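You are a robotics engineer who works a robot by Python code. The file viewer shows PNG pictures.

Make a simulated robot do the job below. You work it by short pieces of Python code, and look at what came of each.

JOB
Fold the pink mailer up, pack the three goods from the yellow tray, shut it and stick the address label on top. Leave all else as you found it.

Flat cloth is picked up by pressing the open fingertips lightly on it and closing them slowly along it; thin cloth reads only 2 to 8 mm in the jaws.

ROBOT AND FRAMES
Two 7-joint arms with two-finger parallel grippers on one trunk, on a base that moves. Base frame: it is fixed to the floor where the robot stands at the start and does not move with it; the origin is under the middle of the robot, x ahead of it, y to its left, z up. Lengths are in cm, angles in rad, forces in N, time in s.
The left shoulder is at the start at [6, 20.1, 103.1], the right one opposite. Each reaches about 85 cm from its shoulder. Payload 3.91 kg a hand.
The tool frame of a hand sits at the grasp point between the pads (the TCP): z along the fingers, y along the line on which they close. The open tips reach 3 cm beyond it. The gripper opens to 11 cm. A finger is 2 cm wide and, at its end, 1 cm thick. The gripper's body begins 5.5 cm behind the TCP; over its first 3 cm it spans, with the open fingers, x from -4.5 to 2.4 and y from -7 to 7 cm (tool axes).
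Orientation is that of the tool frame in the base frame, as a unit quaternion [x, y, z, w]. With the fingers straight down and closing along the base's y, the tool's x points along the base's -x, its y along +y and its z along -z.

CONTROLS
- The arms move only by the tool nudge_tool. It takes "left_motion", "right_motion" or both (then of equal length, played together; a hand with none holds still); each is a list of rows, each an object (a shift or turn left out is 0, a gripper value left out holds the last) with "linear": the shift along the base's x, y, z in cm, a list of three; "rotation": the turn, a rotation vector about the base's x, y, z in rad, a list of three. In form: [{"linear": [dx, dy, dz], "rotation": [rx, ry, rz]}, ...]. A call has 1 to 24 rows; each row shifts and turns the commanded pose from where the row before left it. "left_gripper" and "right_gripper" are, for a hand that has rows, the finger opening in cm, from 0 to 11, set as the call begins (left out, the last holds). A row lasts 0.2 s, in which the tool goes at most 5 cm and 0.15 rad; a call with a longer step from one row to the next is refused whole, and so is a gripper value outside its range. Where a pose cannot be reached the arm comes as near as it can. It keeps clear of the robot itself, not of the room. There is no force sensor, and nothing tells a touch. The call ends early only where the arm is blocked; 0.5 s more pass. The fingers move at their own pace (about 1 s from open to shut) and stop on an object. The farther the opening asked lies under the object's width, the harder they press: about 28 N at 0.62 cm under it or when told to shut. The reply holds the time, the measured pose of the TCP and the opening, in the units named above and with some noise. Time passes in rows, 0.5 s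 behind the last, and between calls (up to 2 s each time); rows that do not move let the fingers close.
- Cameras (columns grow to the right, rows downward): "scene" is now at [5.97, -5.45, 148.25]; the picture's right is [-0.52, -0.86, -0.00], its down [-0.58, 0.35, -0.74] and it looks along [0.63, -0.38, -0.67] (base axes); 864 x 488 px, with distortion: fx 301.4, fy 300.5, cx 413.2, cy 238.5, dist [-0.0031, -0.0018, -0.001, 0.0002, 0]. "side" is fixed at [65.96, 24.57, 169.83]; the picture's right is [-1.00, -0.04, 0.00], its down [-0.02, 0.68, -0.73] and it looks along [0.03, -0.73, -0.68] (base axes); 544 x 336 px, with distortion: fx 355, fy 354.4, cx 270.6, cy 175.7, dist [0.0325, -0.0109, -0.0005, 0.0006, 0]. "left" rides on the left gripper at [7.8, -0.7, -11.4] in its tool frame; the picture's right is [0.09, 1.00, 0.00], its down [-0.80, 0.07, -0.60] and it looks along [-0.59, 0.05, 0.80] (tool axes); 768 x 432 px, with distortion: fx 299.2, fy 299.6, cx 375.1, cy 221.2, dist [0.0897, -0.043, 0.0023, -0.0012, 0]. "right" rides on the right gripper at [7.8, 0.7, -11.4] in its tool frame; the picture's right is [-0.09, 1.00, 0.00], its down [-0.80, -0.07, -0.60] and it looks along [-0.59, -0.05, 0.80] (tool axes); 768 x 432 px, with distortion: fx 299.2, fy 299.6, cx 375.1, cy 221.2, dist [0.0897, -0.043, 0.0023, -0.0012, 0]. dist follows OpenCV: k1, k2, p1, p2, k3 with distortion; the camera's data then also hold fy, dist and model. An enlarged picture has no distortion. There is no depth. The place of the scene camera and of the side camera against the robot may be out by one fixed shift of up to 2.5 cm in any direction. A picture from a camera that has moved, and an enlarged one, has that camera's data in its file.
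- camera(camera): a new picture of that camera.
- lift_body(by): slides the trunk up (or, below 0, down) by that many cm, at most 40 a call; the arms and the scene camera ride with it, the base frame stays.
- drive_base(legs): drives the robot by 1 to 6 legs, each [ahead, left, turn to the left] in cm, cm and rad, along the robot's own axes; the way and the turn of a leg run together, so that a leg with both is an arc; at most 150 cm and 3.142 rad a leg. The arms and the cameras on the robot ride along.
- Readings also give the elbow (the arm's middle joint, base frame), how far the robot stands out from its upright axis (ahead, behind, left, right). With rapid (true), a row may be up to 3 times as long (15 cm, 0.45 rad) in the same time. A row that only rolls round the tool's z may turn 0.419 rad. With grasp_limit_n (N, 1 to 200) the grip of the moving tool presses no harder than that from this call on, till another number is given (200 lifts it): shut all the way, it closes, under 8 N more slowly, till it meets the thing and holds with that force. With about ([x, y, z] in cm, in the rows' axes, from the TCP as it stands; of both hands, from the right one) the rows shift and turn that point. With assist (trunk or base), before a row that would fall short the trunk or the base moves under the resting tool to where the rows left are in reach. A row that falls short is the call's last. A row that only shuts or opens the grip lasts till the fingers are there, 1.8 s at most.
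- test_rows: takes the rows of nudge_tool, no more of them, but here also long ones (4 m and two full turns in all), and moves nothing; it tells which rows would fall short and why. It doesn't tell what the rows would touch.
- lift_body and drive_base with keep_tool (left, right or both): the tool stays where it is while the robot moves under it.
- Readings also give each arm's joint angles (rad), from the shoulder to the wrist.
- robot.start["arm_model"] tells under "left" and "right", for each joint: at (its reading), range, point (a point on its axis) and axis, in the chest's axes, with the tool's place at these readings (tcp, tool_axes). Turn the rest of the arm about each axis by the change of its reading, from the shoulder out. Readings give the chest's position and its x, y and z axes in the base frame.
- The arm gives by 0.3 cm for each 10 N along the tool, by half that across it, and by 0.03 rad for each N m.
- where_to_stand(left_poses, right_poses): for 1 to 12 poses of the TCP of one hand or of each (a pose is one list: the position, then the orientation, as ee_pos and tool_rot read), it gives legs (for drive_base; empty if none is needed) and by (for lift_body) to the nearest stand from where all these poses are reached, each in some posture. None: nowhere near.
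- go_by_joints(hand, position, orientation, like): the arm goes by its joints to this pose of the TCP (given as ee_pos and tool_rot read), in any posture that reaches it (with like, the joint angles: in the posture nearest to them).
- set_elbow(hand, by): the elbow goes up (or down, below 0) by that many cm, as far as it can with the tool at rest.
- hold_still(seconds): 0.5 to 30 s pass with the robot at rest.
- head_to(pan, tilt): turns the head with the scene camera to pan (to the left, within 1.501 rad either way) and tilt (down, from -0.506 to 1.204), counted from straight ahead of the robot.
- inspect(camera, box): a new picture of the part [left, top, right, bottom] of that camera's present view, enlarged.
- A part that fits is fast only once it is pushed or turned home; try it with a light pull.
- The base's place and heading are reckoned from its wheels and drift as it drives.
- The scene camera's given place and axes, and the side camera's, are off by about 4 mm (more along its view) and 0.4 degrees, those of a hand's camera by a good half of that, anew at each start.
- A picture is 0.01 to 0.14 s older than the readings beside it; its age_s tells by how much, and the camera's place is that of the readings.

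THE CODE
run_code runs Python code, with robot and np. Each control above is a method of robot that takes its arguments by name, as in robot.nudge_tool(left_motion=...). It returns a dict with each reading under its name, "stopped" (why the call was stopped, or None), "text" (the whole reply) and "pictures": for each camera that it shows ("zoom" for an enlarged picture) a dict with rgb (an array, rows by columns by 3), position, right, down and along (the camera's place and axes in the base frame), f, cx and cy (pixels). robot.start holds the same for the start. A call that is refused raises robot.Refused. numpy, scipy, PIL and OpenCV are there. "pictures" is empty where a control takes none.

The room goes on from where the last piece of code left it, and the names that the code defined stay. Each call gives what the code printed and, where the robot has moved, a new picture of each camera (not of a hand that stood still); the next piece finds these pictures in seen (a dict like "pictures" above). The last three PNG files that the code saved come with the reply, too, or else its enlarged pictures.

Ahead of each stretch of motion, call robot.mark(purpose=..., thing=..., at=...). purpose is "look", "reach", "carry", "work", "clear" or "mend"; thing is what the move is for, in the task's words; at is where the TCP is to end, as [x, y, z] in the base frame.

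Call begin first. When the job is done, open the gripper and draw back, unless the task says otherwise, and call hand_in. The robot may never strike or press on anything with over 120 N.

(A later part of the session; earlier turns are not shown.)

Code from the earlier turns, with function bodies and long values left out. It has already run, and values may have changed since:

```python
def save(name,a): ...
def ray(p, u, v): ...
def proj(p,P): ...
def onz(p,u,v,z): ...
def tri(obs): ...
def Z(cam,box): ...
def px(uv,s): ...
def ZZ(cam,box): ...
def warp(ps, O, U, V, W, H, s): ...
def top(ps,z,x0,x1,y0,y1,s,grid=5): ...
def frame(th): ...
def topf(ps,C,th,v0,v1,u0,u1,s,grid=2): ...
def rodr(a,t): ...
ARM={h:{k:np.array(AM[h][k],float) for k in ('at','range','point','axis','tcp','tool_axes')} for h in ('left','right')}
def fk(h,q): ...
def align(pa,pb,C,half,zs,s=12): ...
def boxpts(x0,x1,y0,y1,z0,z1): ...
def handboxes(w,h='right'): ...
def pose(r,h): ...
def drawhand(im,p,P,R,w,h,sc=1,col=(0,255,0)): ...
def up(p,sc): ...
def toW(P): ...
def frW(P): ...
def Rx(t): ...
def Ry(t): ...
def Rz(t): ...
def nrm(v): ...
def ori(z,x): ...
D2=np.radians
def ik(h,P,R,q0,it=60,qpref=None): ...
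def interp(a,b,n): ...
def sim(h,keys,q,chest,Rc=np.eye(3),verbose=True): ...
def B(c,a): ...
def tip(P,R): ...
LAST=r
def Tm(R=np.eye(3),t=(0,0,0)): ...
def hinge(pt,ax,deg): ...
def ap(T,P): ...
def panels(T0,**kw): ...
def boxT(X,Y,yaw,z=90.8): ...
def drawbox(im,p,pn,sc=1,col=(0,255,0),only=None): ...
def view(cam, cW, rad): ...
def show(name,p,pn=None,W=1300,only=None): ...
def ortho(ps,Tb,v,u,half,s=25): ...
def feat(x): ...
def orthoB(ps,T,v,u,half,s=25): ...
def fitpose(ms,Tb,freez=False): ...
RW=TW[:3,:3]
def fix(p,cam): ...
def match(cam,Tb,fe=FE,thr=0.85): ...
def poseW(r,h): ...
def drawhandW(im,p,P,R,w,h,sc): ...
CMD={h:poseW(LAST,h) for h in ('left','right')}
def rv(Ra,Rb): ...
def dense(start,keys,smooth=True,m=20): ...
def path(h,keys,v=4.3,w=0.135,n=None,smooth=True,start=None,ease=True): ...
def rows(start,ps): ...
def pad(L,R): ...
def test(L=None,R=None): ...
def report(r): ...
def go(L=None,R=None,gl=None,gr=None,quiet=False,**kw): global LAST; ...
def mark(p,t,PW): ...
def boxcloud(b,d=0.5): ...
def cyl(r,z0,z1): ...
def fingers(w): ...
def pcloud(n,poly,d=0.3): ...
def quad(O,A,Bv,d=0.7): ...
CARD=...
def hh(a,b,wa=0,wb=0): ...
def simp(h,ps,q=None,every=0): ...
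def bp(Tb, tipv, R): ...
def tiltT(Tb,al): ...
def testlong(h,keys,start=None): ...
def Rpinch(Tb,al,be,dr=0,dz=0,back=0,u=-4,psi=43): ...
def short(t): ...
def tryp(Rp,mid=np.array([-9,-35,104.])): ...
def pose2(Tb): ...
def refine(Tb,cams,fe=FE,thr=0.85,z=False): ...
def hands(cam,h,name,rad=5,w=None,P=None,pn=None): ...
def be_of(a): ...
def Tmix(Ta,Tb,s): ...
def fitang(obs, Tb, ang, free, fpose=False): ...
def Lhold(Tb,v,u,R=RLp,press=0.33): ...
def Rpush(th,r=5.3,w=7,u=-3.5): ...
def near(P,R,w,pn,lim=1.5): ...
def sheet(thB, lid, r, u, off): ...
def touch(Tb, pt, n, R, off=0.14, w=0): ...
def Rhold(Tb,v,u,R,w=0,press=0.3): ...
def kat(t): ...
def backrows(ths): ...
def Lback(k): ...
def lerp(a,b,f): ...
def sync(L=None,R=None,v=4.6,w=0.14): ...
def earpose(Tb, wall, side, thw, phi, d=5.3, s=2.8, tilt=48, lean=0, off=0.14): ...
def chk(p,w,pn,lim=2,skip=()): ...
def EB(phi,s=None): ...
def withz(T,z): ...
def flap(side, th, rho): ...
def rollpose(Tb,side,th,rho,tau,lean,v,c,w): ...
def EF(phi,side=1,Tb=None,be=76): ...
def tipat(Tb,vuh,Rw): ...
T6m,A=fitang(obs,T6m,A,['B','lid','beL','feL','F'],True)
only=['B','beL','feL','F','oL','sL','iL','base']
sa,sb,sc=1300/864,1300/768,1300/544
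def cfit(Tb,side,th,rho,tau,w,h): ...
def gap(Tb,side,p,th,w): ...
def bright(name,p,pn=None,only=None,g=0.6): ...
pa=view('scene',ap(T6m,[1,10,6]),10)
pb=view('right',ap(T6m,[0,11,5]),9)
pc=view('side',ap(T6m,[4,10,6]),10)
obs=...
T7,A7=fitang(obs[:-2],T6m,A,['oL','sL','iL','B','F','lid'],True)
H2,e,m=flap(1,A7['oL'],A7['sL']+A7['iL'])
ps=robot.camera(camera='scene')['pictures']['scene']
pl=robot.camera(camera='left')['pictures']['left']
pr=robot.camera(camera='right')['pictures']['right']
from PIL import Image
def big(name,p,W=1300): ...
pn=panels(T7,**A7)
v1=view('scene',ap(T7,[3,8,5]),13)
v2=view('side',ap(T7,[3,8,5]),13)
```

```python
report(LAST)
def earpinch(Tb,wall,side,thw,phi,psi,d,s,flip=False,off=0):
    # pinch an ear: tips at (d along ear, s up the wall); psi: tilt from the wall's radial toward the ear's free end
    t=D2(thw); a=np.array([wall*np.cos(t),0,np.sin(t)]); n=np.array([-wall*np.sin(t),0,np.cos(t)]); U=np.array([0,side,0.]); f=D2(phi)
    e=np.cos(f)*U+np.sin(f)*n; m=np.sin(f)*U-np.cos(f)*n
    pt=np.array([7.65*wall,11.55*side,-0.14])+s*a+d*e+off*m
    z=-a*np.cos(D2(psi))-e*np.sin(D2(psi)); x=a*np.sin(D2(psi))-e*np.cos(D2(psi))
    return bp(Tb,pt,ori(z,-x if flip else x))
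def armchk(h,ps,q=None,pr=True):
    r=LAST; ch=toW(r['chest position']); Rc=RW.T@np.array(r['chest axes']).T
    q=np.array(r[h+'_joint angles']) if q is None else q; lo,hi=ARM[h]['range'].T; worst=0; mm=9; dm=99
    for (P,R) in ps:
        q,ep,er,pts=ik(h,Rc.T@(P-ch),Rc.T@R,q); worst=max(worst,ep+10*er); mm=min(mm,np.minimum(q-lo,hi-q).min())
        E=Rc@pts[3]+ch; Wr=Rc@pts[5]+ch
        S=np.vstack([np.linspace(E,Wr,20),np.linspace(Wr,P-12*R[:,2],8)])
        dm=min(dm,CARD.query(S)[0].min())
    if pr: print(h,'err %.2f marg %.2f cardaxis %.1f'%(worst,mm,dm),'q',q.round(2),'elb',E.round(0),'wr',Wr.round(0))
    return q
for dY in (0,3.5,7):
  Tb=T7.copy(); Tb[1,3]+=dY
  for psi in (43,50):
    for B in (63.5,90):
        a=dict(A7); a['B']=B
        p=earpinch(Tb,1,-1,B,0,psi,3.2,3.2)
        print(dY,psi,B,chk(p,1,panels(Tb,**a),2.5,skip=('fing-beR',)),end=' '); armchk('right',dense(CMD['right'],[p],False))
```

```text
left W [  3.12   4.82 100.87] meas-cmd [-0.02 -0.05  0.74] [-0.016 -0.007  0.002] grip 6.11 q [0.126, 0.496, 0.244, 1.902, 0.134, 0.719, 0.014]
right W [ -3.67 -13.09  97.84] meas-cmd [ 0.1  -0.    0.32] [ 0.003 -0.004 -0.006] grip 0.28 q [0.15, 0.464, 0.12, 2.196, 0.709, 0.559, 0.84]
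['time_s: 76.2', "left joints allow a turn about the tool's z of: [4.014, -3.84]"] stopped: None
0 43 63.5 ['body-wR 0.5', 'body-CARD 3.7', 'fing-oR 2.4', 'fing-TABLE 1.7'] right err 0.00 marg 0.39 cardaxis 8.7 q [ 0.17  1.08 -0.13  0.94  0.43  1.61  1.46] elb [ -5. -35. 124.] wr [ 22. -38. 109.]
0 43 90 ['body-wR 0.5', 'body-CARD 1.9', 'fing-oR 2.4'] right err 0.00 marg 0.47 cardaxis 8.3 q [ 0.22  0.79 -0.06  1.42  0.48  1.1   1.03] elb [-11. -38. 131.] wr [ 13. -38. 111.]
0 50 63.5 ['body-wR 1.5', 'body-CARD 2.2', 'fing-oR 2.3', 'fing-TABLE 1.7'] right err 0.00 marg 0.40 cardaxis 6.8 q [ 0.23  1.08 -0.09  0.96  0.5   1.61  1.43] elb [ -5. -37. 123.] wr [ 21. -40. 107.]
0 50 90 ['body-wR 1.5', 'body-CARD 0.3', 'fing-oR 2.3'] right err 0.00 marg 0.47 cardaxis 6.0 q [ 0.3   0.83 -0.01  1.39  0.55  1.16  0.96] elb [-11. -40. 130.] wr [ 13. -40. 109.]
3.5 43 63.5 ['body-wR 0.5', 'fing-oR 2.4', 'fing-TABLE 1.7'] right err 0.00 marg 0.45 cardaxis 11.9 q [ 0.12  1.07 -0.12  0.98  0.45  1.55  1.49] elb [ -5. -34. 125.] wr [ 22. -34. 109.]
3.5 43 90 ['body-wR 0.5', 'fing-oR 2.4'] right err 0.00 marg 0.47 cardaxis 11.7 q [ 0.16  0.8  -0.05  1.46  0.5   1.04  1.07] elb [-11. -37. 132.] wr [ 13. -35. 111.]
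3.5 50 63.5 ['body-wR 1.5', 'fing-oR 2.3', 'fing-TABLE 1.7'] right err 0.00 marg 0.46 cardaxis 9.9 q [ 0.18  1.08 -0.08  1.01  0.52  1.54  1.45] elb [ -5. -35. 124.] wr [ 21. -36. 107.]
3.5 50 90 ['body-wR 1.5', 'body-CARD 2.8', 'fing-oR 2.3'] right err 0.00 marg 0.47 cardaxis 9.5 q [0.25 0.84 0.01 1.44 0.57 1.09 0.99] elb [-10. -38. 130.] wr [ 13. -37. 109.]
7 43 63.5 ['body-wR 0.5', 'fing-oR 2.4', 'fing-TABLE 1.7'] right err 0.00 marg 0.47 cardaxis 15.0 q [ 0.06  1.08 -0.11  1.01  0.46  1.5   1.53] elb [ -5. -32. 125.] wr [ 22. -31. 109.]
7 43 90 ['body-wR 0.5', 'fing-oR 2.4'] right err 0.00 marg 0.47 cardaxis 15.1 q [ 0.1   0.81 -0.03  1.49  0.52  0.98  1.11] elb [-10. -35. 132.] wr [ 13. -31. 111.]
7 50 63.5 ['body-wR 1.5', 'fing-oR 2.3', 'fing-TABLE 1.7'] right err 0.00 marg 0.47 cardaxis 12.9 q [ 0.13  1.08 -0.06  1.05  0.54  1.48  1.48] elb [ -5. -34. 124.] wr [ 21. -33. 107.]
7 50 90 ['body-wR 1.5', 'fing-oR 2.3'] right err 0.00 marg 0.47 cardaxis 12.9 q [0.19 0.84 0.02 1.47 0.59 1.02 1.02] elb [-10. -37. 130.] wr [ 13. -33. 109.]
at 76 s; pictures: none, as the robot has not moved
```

```python
dY=np.array([0,5.5,0])
L0,R0=CMD['left'],CMD['right']
fr=[0.08,0.35,0.7,0.93,1.0]; fz=[0.7,1,1,1,1]
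Lp=[(L0[0]+f*dY+np.array([0,0,0.7*g]),L0[1]) for f,g in zip(fr,fz)]
Rp=[(R0[0]+f*dY,R0[1]) for f in fr]
print(short(test(Lp,Rp)) if False else test(Lp,Rp))
mark('carry','pink mailer',Rp[-1][0])
r=go(Lp,Rp)
T8=T7.copy(); T8[1,3]+=5.5
v1=view('scene',ap(T8,[3,0,5]),17); v2=view('side',ap(T8,[3,4,5]),15)
pn=panels(T8,**A7); bright('a',v1,pn); bright('b',v2,pn); bright('c',v1)
```

```text
5 rows: every row is in reach
None
left W [  3.19  10.27 101.14] meas-cmd [ 0.06 -0.1   0.31] [-0.003 -0.009  0.004] grip 5.99 q [0.241, 0.443, 0.223, 1.885, 0.136, 0.812, -0.106]
right W [-3.61 -7.52 97.8 ] meas-cmd [0.15 0.07 0.28] [ 0.001 -0.002 -0.014] grip 0.28 q [0.031, 0.531, 0.188, 2.197, 0.789, 0.424, 0.913]
['time_s: 77.6', "left joints allow a turn about the tool's z of: [3.84, -3.84]", "right joints allow a turn about the tool's z of: [2.443, -5.76]"] stopped: None
at 78 s; pictures: scene, right, left, side, a.png, b.png, c.png
```

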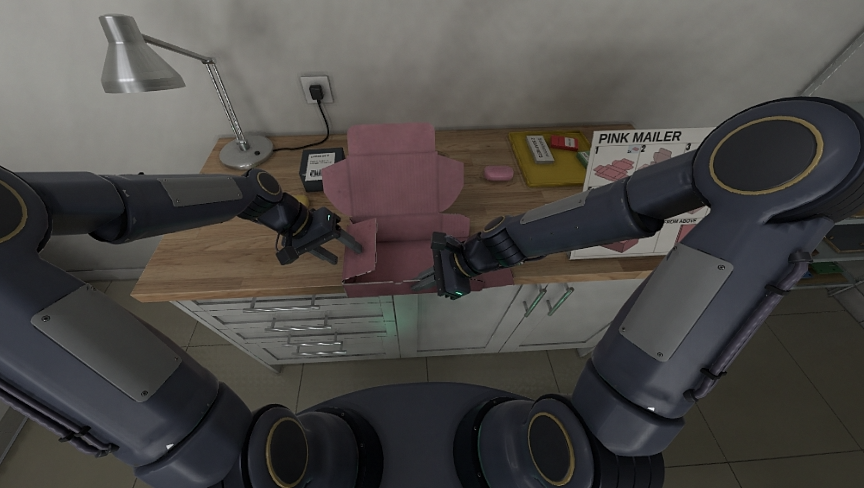

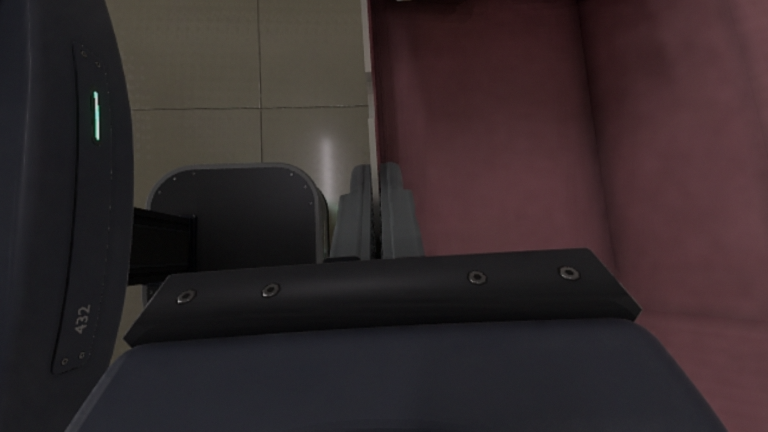

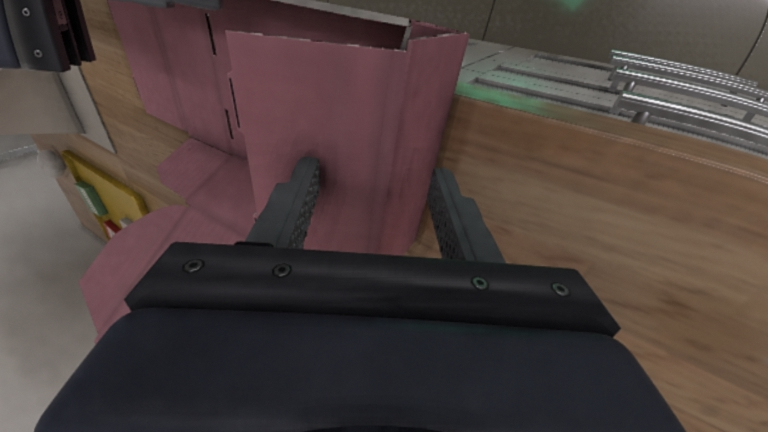

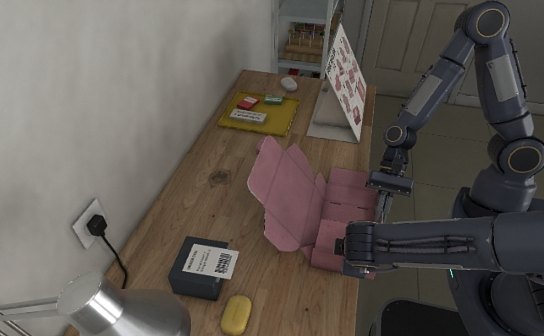

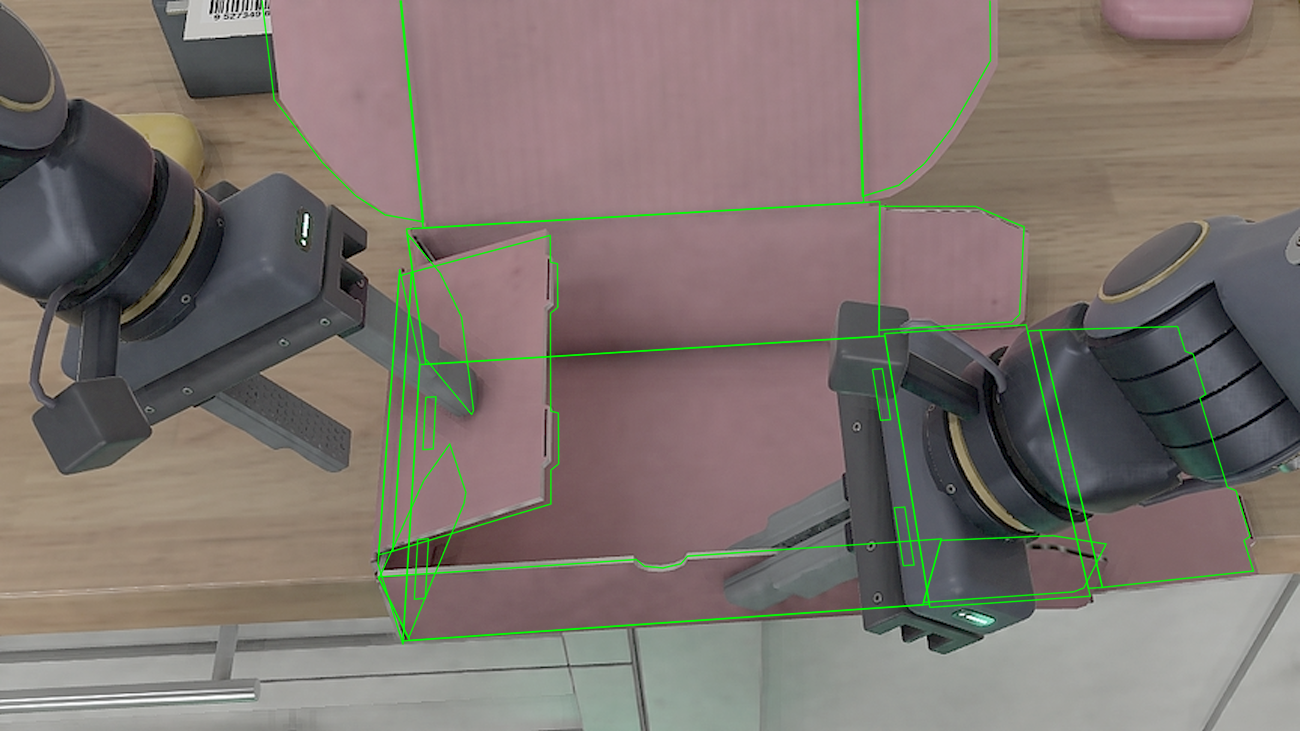

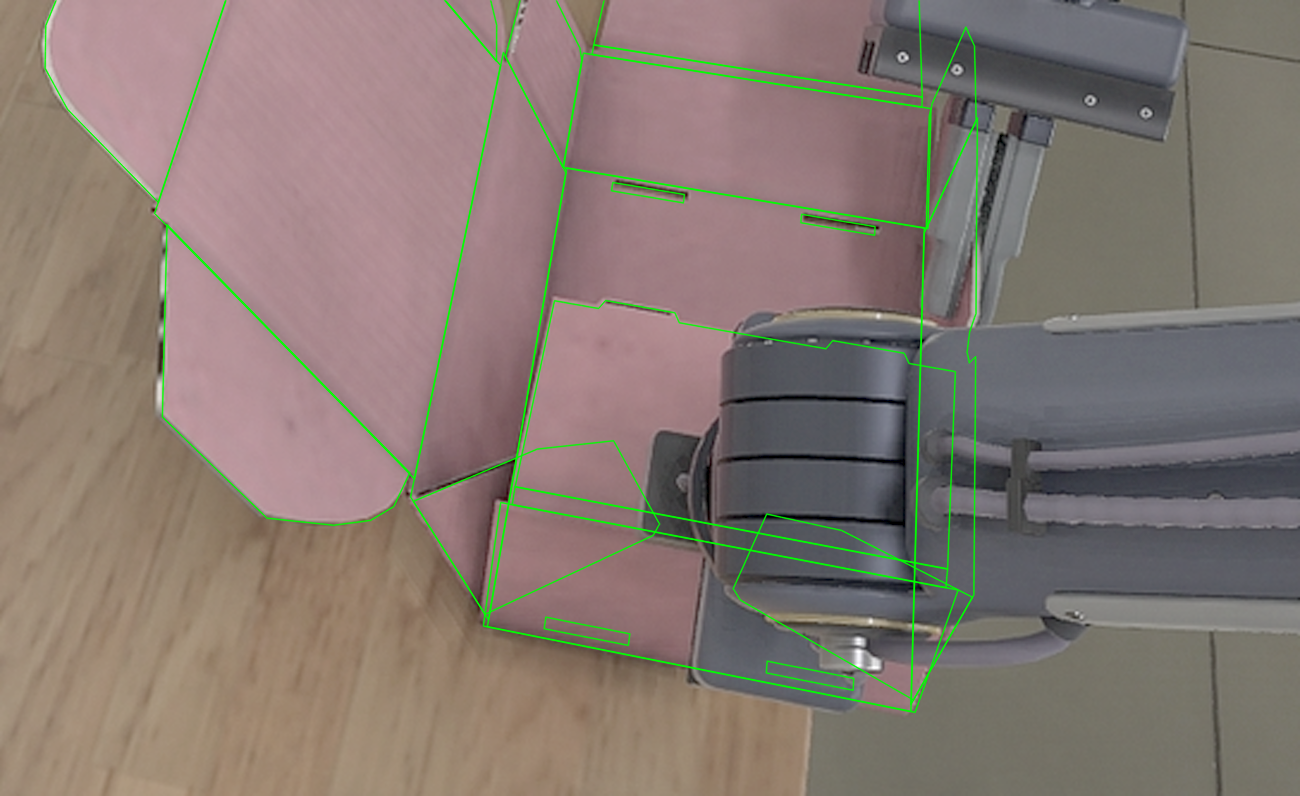

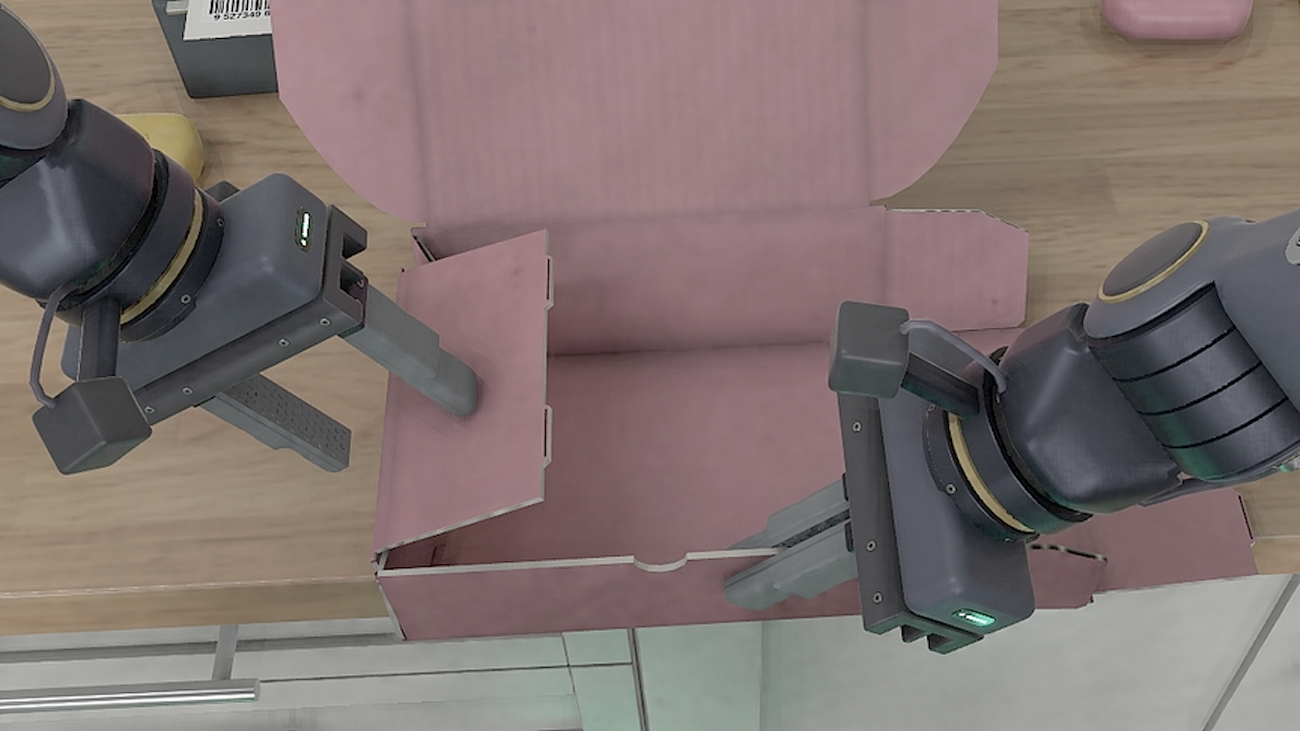

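```python
s1=1300/v1['rgb'].shape[1]; s2=1300/v2['rgb'].shape[1]
obs=[(v1,s1,(1028,231),'beR',(13.25,-18.8)),(v1,s1,(885,207),'B',(15.05,-11.55)),(v1,s1,(412,229),'B',(15.05,11.55)),(v1,s1,(1254,573),'iR',(-7.1,-26.95)),
(v1,s1,(403,640),'F',(-7.65,11.55)),(v1,s1,(379,574),'F',(-14.9,11.55)),(v1,s1,(660,568),'F',(-13.85,0)),(v1,s1,(546,231),'iL',(7.1,26.95)),(v1,s1,(543,499),'iL',(-7.1,26.95)),(v1,s1,(401,270),'oL',(7.8,19.2)),(v1,s1,(375,553),'oL',(-7.8,19.2)),
(v2,s2,(650,189),'base',(4.05,-11.2)),(v2,s2,(840,223),'base',(-4.05,-11.2)),(v2,s2,(411,496),'B',(15.05,11.55)),(v2,s2,(551,297),'iL',(7.1,26.95)),(v2,s2,(496,500),'oL',(7.8,19.2)),(v2,s2,(163,415),'wL',(27.15,17.1)),(v1,s1,(998,62),'wR',(21.6,-17.1))]
T8,A8=fitang(obs,T8,A7,['B','F','oL','sL','lid'],True)
pn=panels(T8,**A8)
for psi,d,s in ((50,3.2,3.2),(48,3.8,2.8),(52,3.5,3.2)):
    for B in (A8['B'],90):
        a=dict(A8); a['B']=B
        p=earpinch(T8,1,-1,B,0,psi,d,s)
        print(psi,B,chk(p,3.5,panels(T8,**a),2.5,skip=()),end=' '); armchk('right',dense(CMD['right'],[p],False))
```

```text
{'B': 65.5, 'F': 84.2, 'oL': 91.4, 'sL': 66.9, 'lid': -14.7} (array([ 4.63, -1.98, 90.92]), 0.0123) res [0.03 0.15 0.16 0.11 0.27 0.09 0.06 0.08 0.03 0.17 0.29 0.09 0.06 0.18
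 0.06 0.02 0.18 0.14]
50 65.47544941662018 ['body-wR 1.7', 'fing-beR 1.7', 'fing-TABLE 1.2'] right err 0.00 marg 0.47 cardaxis 11.4 q [ 0.15  1.05 -0.08  1.09  0.54  1.46  1.43] elb [ -5. -35. 125.] wr [ 20. -35. 107.]
50 90 ['body-wR 1.8', 'fing-beR 1.8', 'fing-oR 2.3'] right err 0.00 marg 0.47 cardaxis 11.3 q [0.22 0.83 0.01 1.48 0.59 1.04 1.  ] elb [-10. -38. 130.] wr [ 13. -35. 109.]
48 65.47544941662018 ['body-wR 1.7', 'fing-beR 1.7', 'fing-oR 2.5', 'fing-TABLE 0.9'] right err 0.00 marg 0.47 cardaxis 11.4 q [ 0.14  1.05 -0.1   1.09  0.52  1.47  1.43] elb [ -5. -34. 125.] wr [ 20. -35. 108.]
48 90 ['body-wR 1.8', 'fing-beR 1.8', 'fing-oR 1.9', 'fing-TABLE 2.2'] right err 0.00 marg 0.47 cardaxis 11.3 q [ 0.2   0.83 -0.01  1.48  0.57  1.03  1.01] elb [-10. -37. 131.] wr [ 13. -35. 109.]
52 65.47544941662018 ['body-wR 2.5', 'fing-beR 1.7', 'fing-TABLE 1.2'] right err 0.00 marg 0.47 cardaxis 10.6 q [ 0.17  1.05 -0.07  1.1   0.56  1.46  1.41] elb [ -5. -35. 125.] wr [ 20. -35. 107.]
52 90 ['body-wR 2.5', 'body-CARD 3.7', 'fing-beR 1.8', 'fing-oR 2.3'] right err 0.00 marg 0.47 cardaxis 10.4 q [0.25 0.84 0.03 1.47 0.61 1.06 0.98] elb [-10. -38. 130.] wr [ 13. -35. 108.]
at 78 s; pictures: none, as the robot has not moved
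```

```python
B8=64.5
G=earpinch(T8,1,-1,B8,0,52,3.3,3.4)
R0=CMD['right']
k1=(R0[0]-5.5*R0[1][:,2],R0[1])
k3=(G[0]-6.5*G[1][:,2],G[1])
k2=lerp(k1,k3,0.5); k2=(k2[0]+np.array([0,-1.0,2.5]),k2[1])
k4=(G[0]-3*G[1][:,2],G[1])
Rp=path('right',[k1,k2,k3,k4,G])
a=dict(A8); a['B']=B8; a['lid']=-13; a['feR']=-5; pn=panels(T8,**a)
for i,p in enumerate(Rp): print(i,ap(np.linalg.inv(T8),p[0]+3*p[1][:,2]).round(1),chk(p,3.5,pn,1.7))
armchk('right',Rp); test(None,Rp)
```

```text
0 [-8.5 -5.1  6.6] ['fing-F 1.5']
1 [-8.3 -8.4  8.8] []
2 [ -5.3 -11.    9.4] ['fing-F 1.7']
3 [ -1.7 -13.    9.8] []
4 [  1.8 -15.    9.9] []
5 [  5.2 -17.    9.4] ['body-CARD 3.5']
6 [  8.7 -18.8   8.3] ['body-CARD 0.9']
7 [ 10.8 -19.7   6.2] ['body-CARD 1.7']
8 [  9.6 -16.3   4. ] ['fing-beR 1.7']
9 [  9.1 -14.8   2.9] ['fing-beR 1.7', 'fing-TABLE 1.3']
right err 0.00 marg 0.36 cardaxis 6.6 q [ 0.17  1.06 -0.06  1.08  0.56  1.48  1.44] elb [ -5. -35. 125.] wr [ 20. -35. 107.]
10 rows: every row is in reach
at 78 s; pictures: scene, side
```

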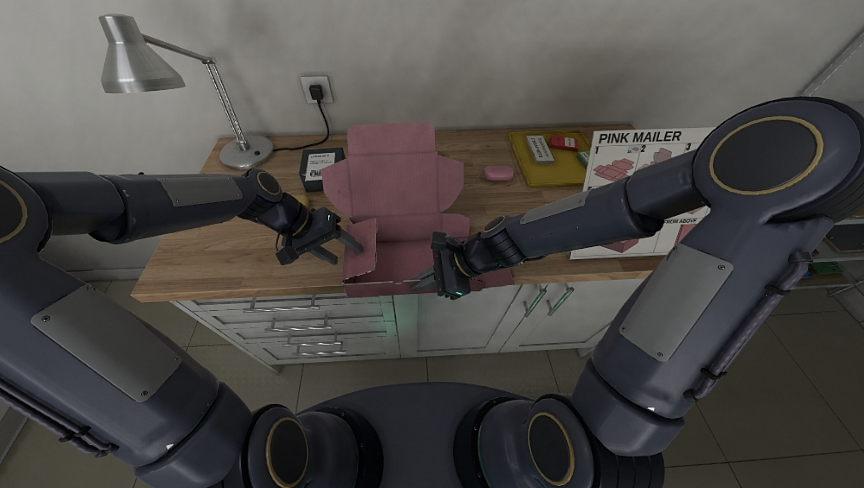

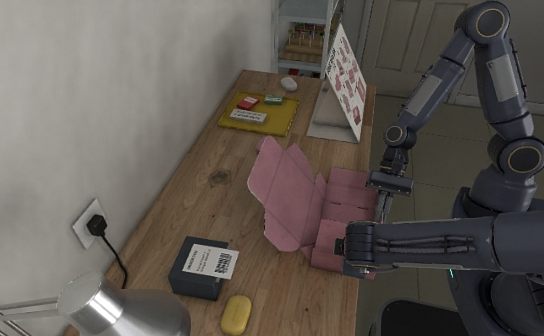

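```python
k1=(R0[0]-4.0*R0[1][:,2]+np.array([0,0.8,2.0]),R0[1])
k3=earpinch(T8,1,-1,B8,0,48,4.1,9.0,off=-0.8)
k4=earpinch(T8,1,-1,B8,0,50,3.9,7.0)
k2=lerp(k1,k3,0.5); k2=(k2[0]+np.array([0,0,1.5]),k2[1])
Rp=path('right',[k1,k2,k3,k4,G])
for i,p in enumerate(dense(CMD['right'],Rp,False,2)): print(i,ap(np.linalg.inv(T8),p[0]+3*p[1][:,2]).round(1),chk(p,3.5,pn,2.0))
armchk('right',Rp); test(None,Rp)
```

```text
0 [-8.3 -3.5  4.4] ['body-F 1.3', 'body-feR 0.8', 'fing-F 1.5']
1 [-8.4 -3.8  5.6] ['fing-F 1.6']
2 [-8.4 -4.2  6.9] ['fing-F 1.7']
3 [-8.3 -5.1  8.2] ['fing-F 1.7']
4 [-8.2 -6.   9.5] []
5 [-6.6 -6.9  9.8] ['fing-F 1.8']
6 [-5.1 -7.8 10. ] []
7 [-3.3 -8.6 10.1] []
8 [-1.5 -9.3 10.2] []
9 [  0.2 -10.1  10.2] []
10 [  1.9 -10.9  10.3] []
11 [  3.6 -11.8  10.2] []
12 [  5.2 -12.7  10.1] []
13 [  6.9 -13.6   9.8] []
14 [  8.6 -14.5   9.6] ['fing-beR 1.7', 'fing-wR 1.0']
15 [  9.7 -15.    8.8] ['fing-beR 1.3', 'fing-wR 0.1']
16 [ 10.8 -15.6   8.1] ['fing-beR 1.5', 'fing-wR 0.9']
17 [ 10.4 -15.4   6.2] ['fing-beR 1.6']
18 [ 10.1 -15.2   4.4] ['fing-beR 1.5']
19 [  9.6 -15.    3.6] ['fing-beR 1.6']
20 [  9.1 -14.8   2.9] ['fing-beR 1.7', 'fing-TABLE 1.3']
right err 0.00 marg 0.40 cardaxis 10.8 q [ 0.17  1.06 -0.06  1.08  0.55  1.48  1.44] elb [ -5. -35. 125.] wr [ 20. -35. 107.]
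10 rows: every row is in reach
at 78 s; pictures: scene, side
```

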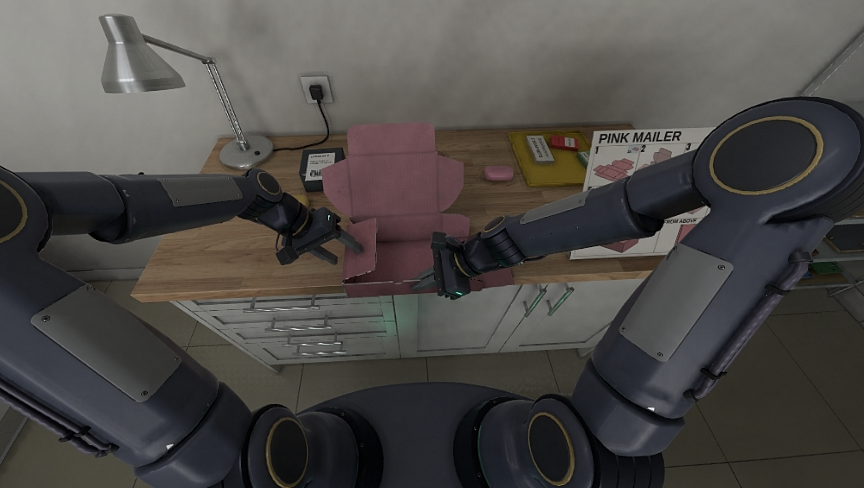

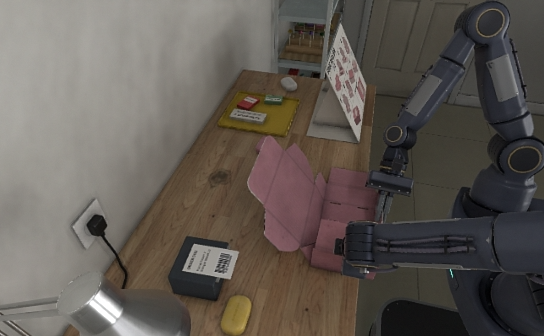

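```python
k3a=earpinch(T8,1,-1,B8,0,45,5.6,8.7,off=-3.5)
k3=earpinch(T8,1,-1,B8,0,46,5.9,8.5,off=-0.5)
k4=earpinch(T8,1,-1,B8,0,48,5.0,6.5)
k2=lerp(k1,k3a,0.5); k2=(k2[0]+np.array([0,0,0.8]),k2[1])
Rp=path('right',[k1,k2,k3a,k3,k4,G],v=3.6)
for i,p in enumerate(dense(CMD['right'],Rp,False,2)): print(i,ap(np.linalg.inv(T8),p[0]+3*p[1][:,2]).round(1),chk(p,3.5,pn,2.0))
armchk('right',Rp); test(None,Rp)
```

```text
0 [-8.3 -3.5  4.4] ['body-F 1.3', 'body-feR 0.8', 'fing-F 1.5']
1 [-8.4 -3.7  5.4] ['body-feR 1.8', 'fing-F 1.6']
2 [-8.4 -4.   6.5] ['fing-F 1.6']
3 [-8.5 -4.7  7.9] ['fing-F 1.7']
4 [-8.5 -5.4  9.3] []
5 [-7.5 -6.4  9.5] ['fing-F 1.8']
6 [-6.6 -7.5  9.7] ['fing-F 1.8']
7 [-5.2 -8.3  9.8] []
8 [-3.9 -9.1  9.9] []
9 [-2.5 -9.8  9.9] []
10 [ -1.1 -10.6  10. ] []
11 [  0.1 -11.6  10. ] []
12 [  1.4 -12.5  10. ] []
13 [  2.6 -13.5   9.9] []
14 [  3.8 -14.5   9.9] []
15 [  5.  -15.5   9.7] []
16 [  6.3 -16.4   9.5] []
17 [  7.8 -16.8   9.2] ['fing-beR 1.7']
18 [  9.2 -17.3   8.9] ['fing-beR 1.8', 'fing-wR 1.9']
19 [ 10.  -17.2   7.8] ['fing-beR 1.2']
20 [ 10.7 -17.1   6.7] ['fing-beR 1.7']
21 [ 10.2 -16.3   5.3] ['fing-beR 1.7']
22 [  9.8 -15.6   4. ] ['fing-beR 1.6']
23 [  9.4 -15.2   3.5] ['fing-beR 1.6', 'fing-TABLE 1.9']
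24 [  9.1 -14.8   2.9] ['fing-beR 1.7', 'fing-TABLE 1.3']
right err 0.00 marg 0.39 cardaxis 10.4 q [ 0.17  1.06 -0.06  1.08  0.55  1.48  1.44] elb [ -5. -35. 125.] wr [ 20. -35. 107.]
12 rows: every row is in reach
at 78 s; pictures: scene, side
```

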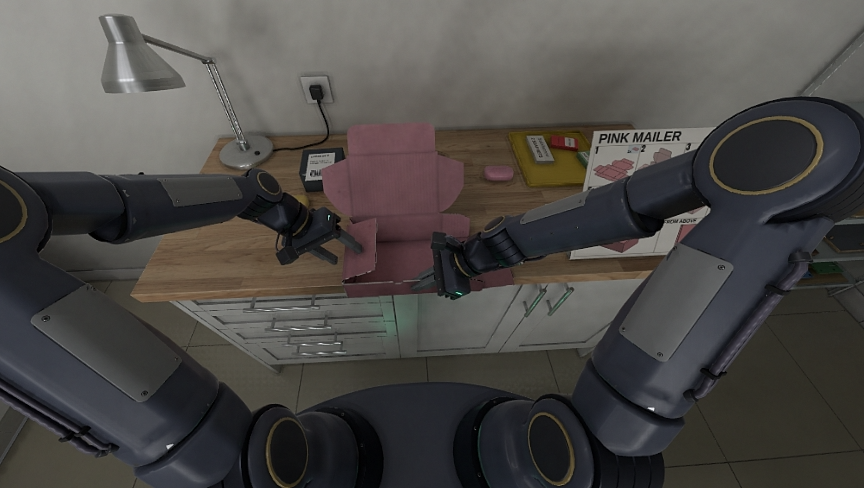

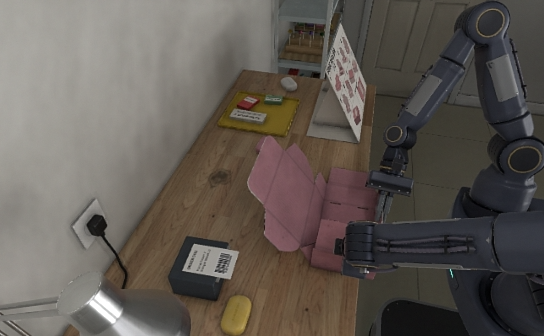

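```python
mark('reach','pink mailer back wall',G[0])
r=go(None,[CMD['right']]+Rp,gr=3.5)
v1=view('scene',ap(T8,[3,0,5]),17); v2=view('side',ap(T8,[3,-3,5]),17)
bright('a',v1,pn); bright('b',v2,pn); hands('right','right','c',rad=7,pn=pn)
```

```text
left W [  3.18  10.21 101.16] meas-cmd [ 0.05 -0.15  0.33] [-0.003 -0.009  0.004] grip 6.03 q [0.241, 0.442, 0.225, 1.887, 0.138, 0.81, -0.106]
right W [ 14.81 -18.97  95.71] meas-cmd [0.07 0.1  0.19] [-0.003 -0.    -0.002] grip 3.46 q [0.169, 1.044, -0.052, 1.094, 0.552, 1.468, 1.445]
['time_s: 81.0', "right joints allow a turn about the tool's z of: [1.745, -5.236]"] stopped: None
at 81 s; pictures: scene, right, side, a.png, b.png, c.png
```

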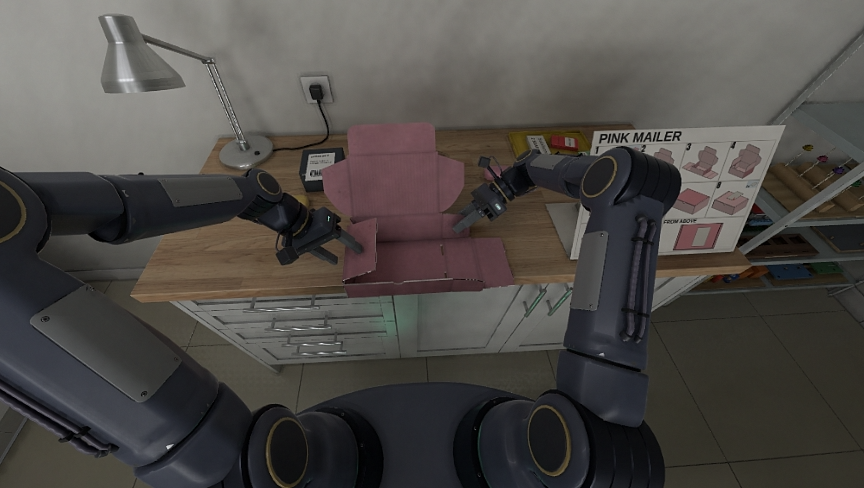

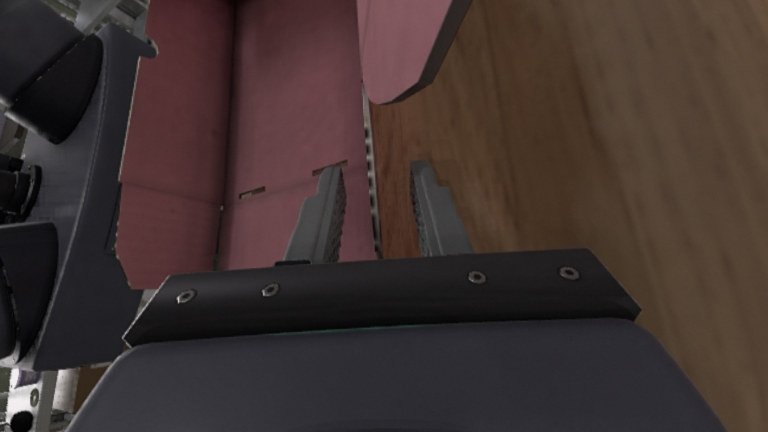

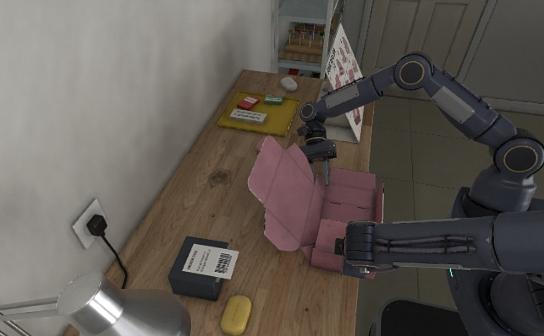

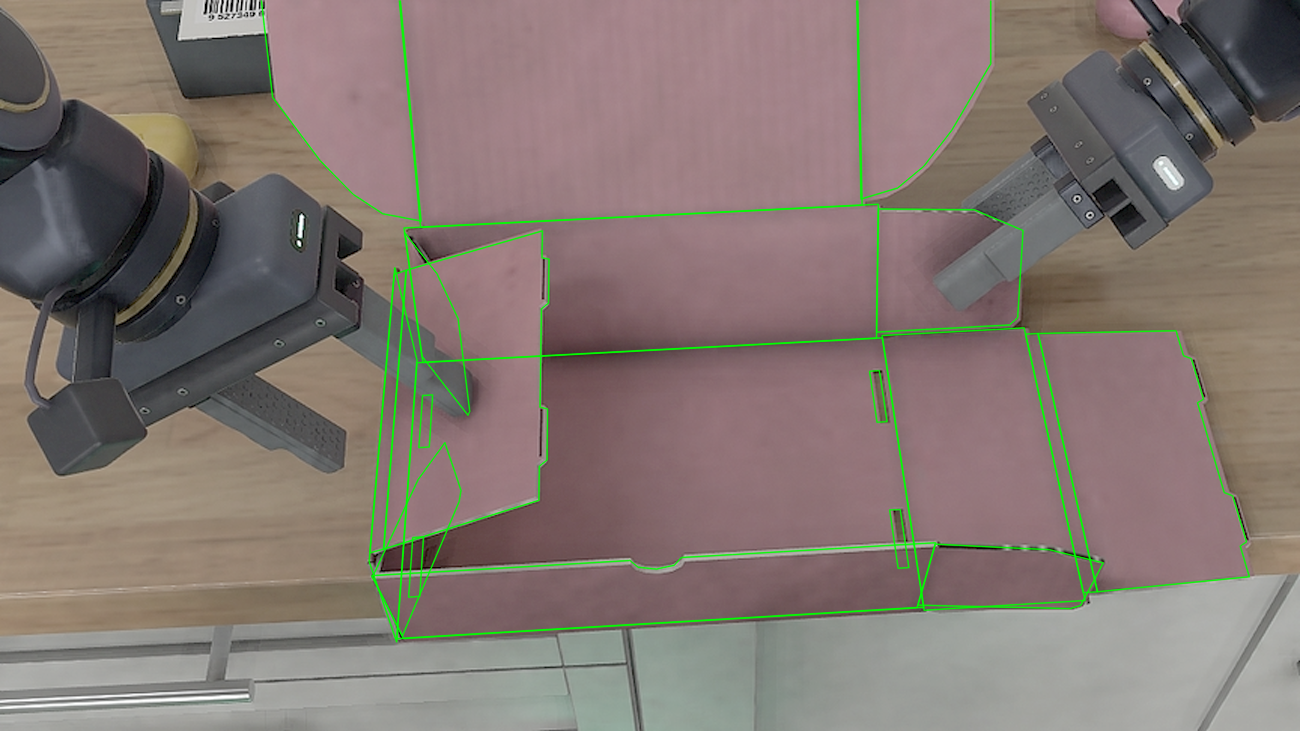

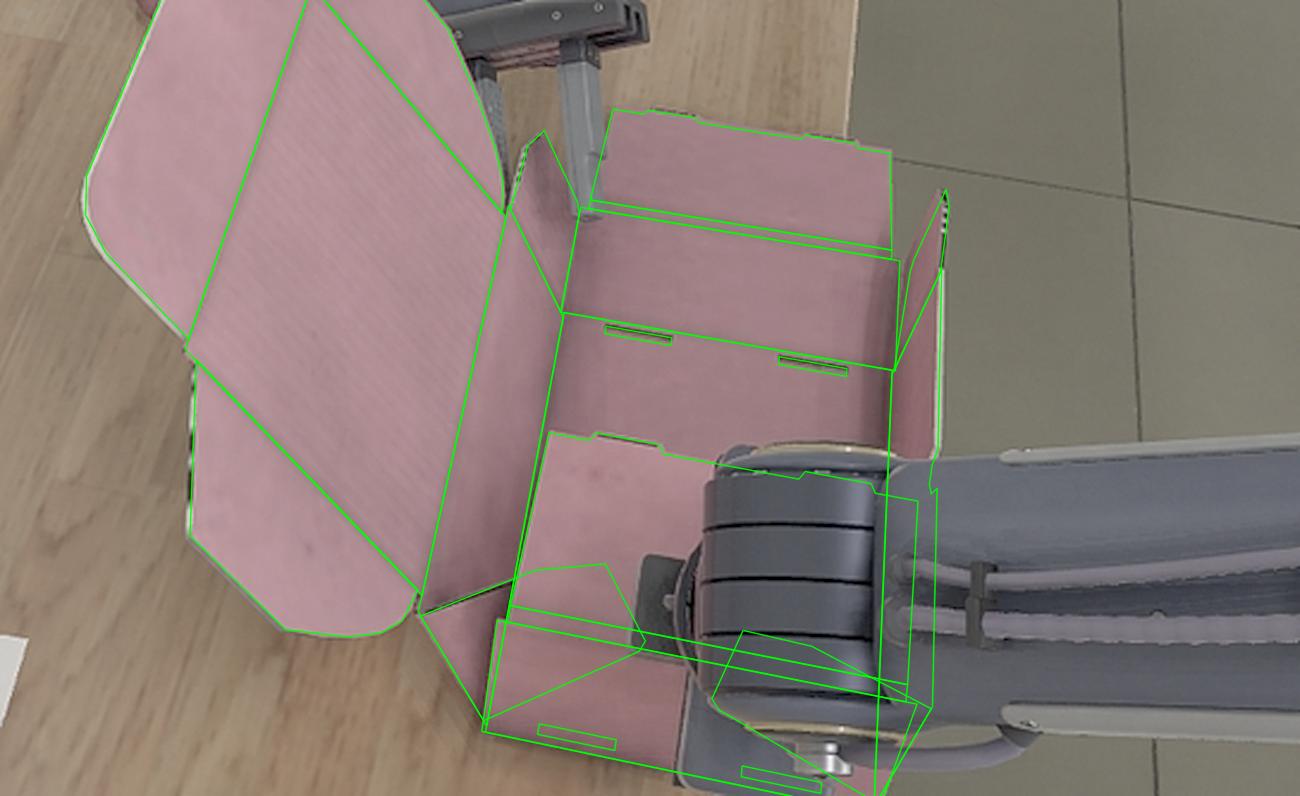

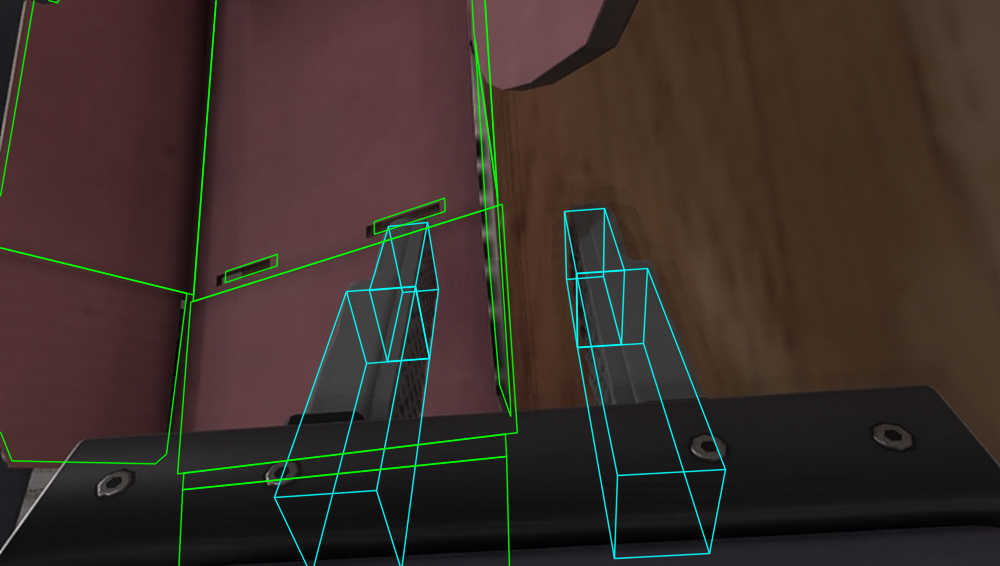

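```python
Rp=[CMD['right']]+[earpinch(T8,1,-1,b,0,52,3.3,3.4) for b in (68,74,80,84,86)]
mark('work','pink mailer back wall',Rp[-1][0])
r=go(None,Rp,gr=0,grasp_limit_n=40)
a=dict(A8); a['B']=86; a['lid']=-12; a['feR']=-5; a['beL']=108; pn=panels(T8,**a)
v1=view('scene',ap(T8,[1,8,5]),11); v2=view('side',ap(T8,[3,5,5]),14)
bright('a',v1,pn); bright('b',v2,pn); bright('c',v1)
```

```text
left W [  3.13  10.2  101.09] meas-cmd [-0.   -0.16  0.26] [-0.001 -0.009  0.004] grip 6.02 q [0.241, 0.443, 0.223, 1.887, 0.136, 0.808, -0.105]
right W [ 12.89 -18.96  96.34] meas-cmd [0.04 0.14 0.33] [ 0.003  0.005 -0.004] grip 0.21 q [0.222, 0.853, 0.016, 1.422, 0.586, 1.126, 1.072]
['time_s: 83.4', "right joints allow a turn about the tool's z of: [2.094, -5.061]"] stopped: None
at 83 s; pictures: scene, right, side, a.png, b.png, c.png
```

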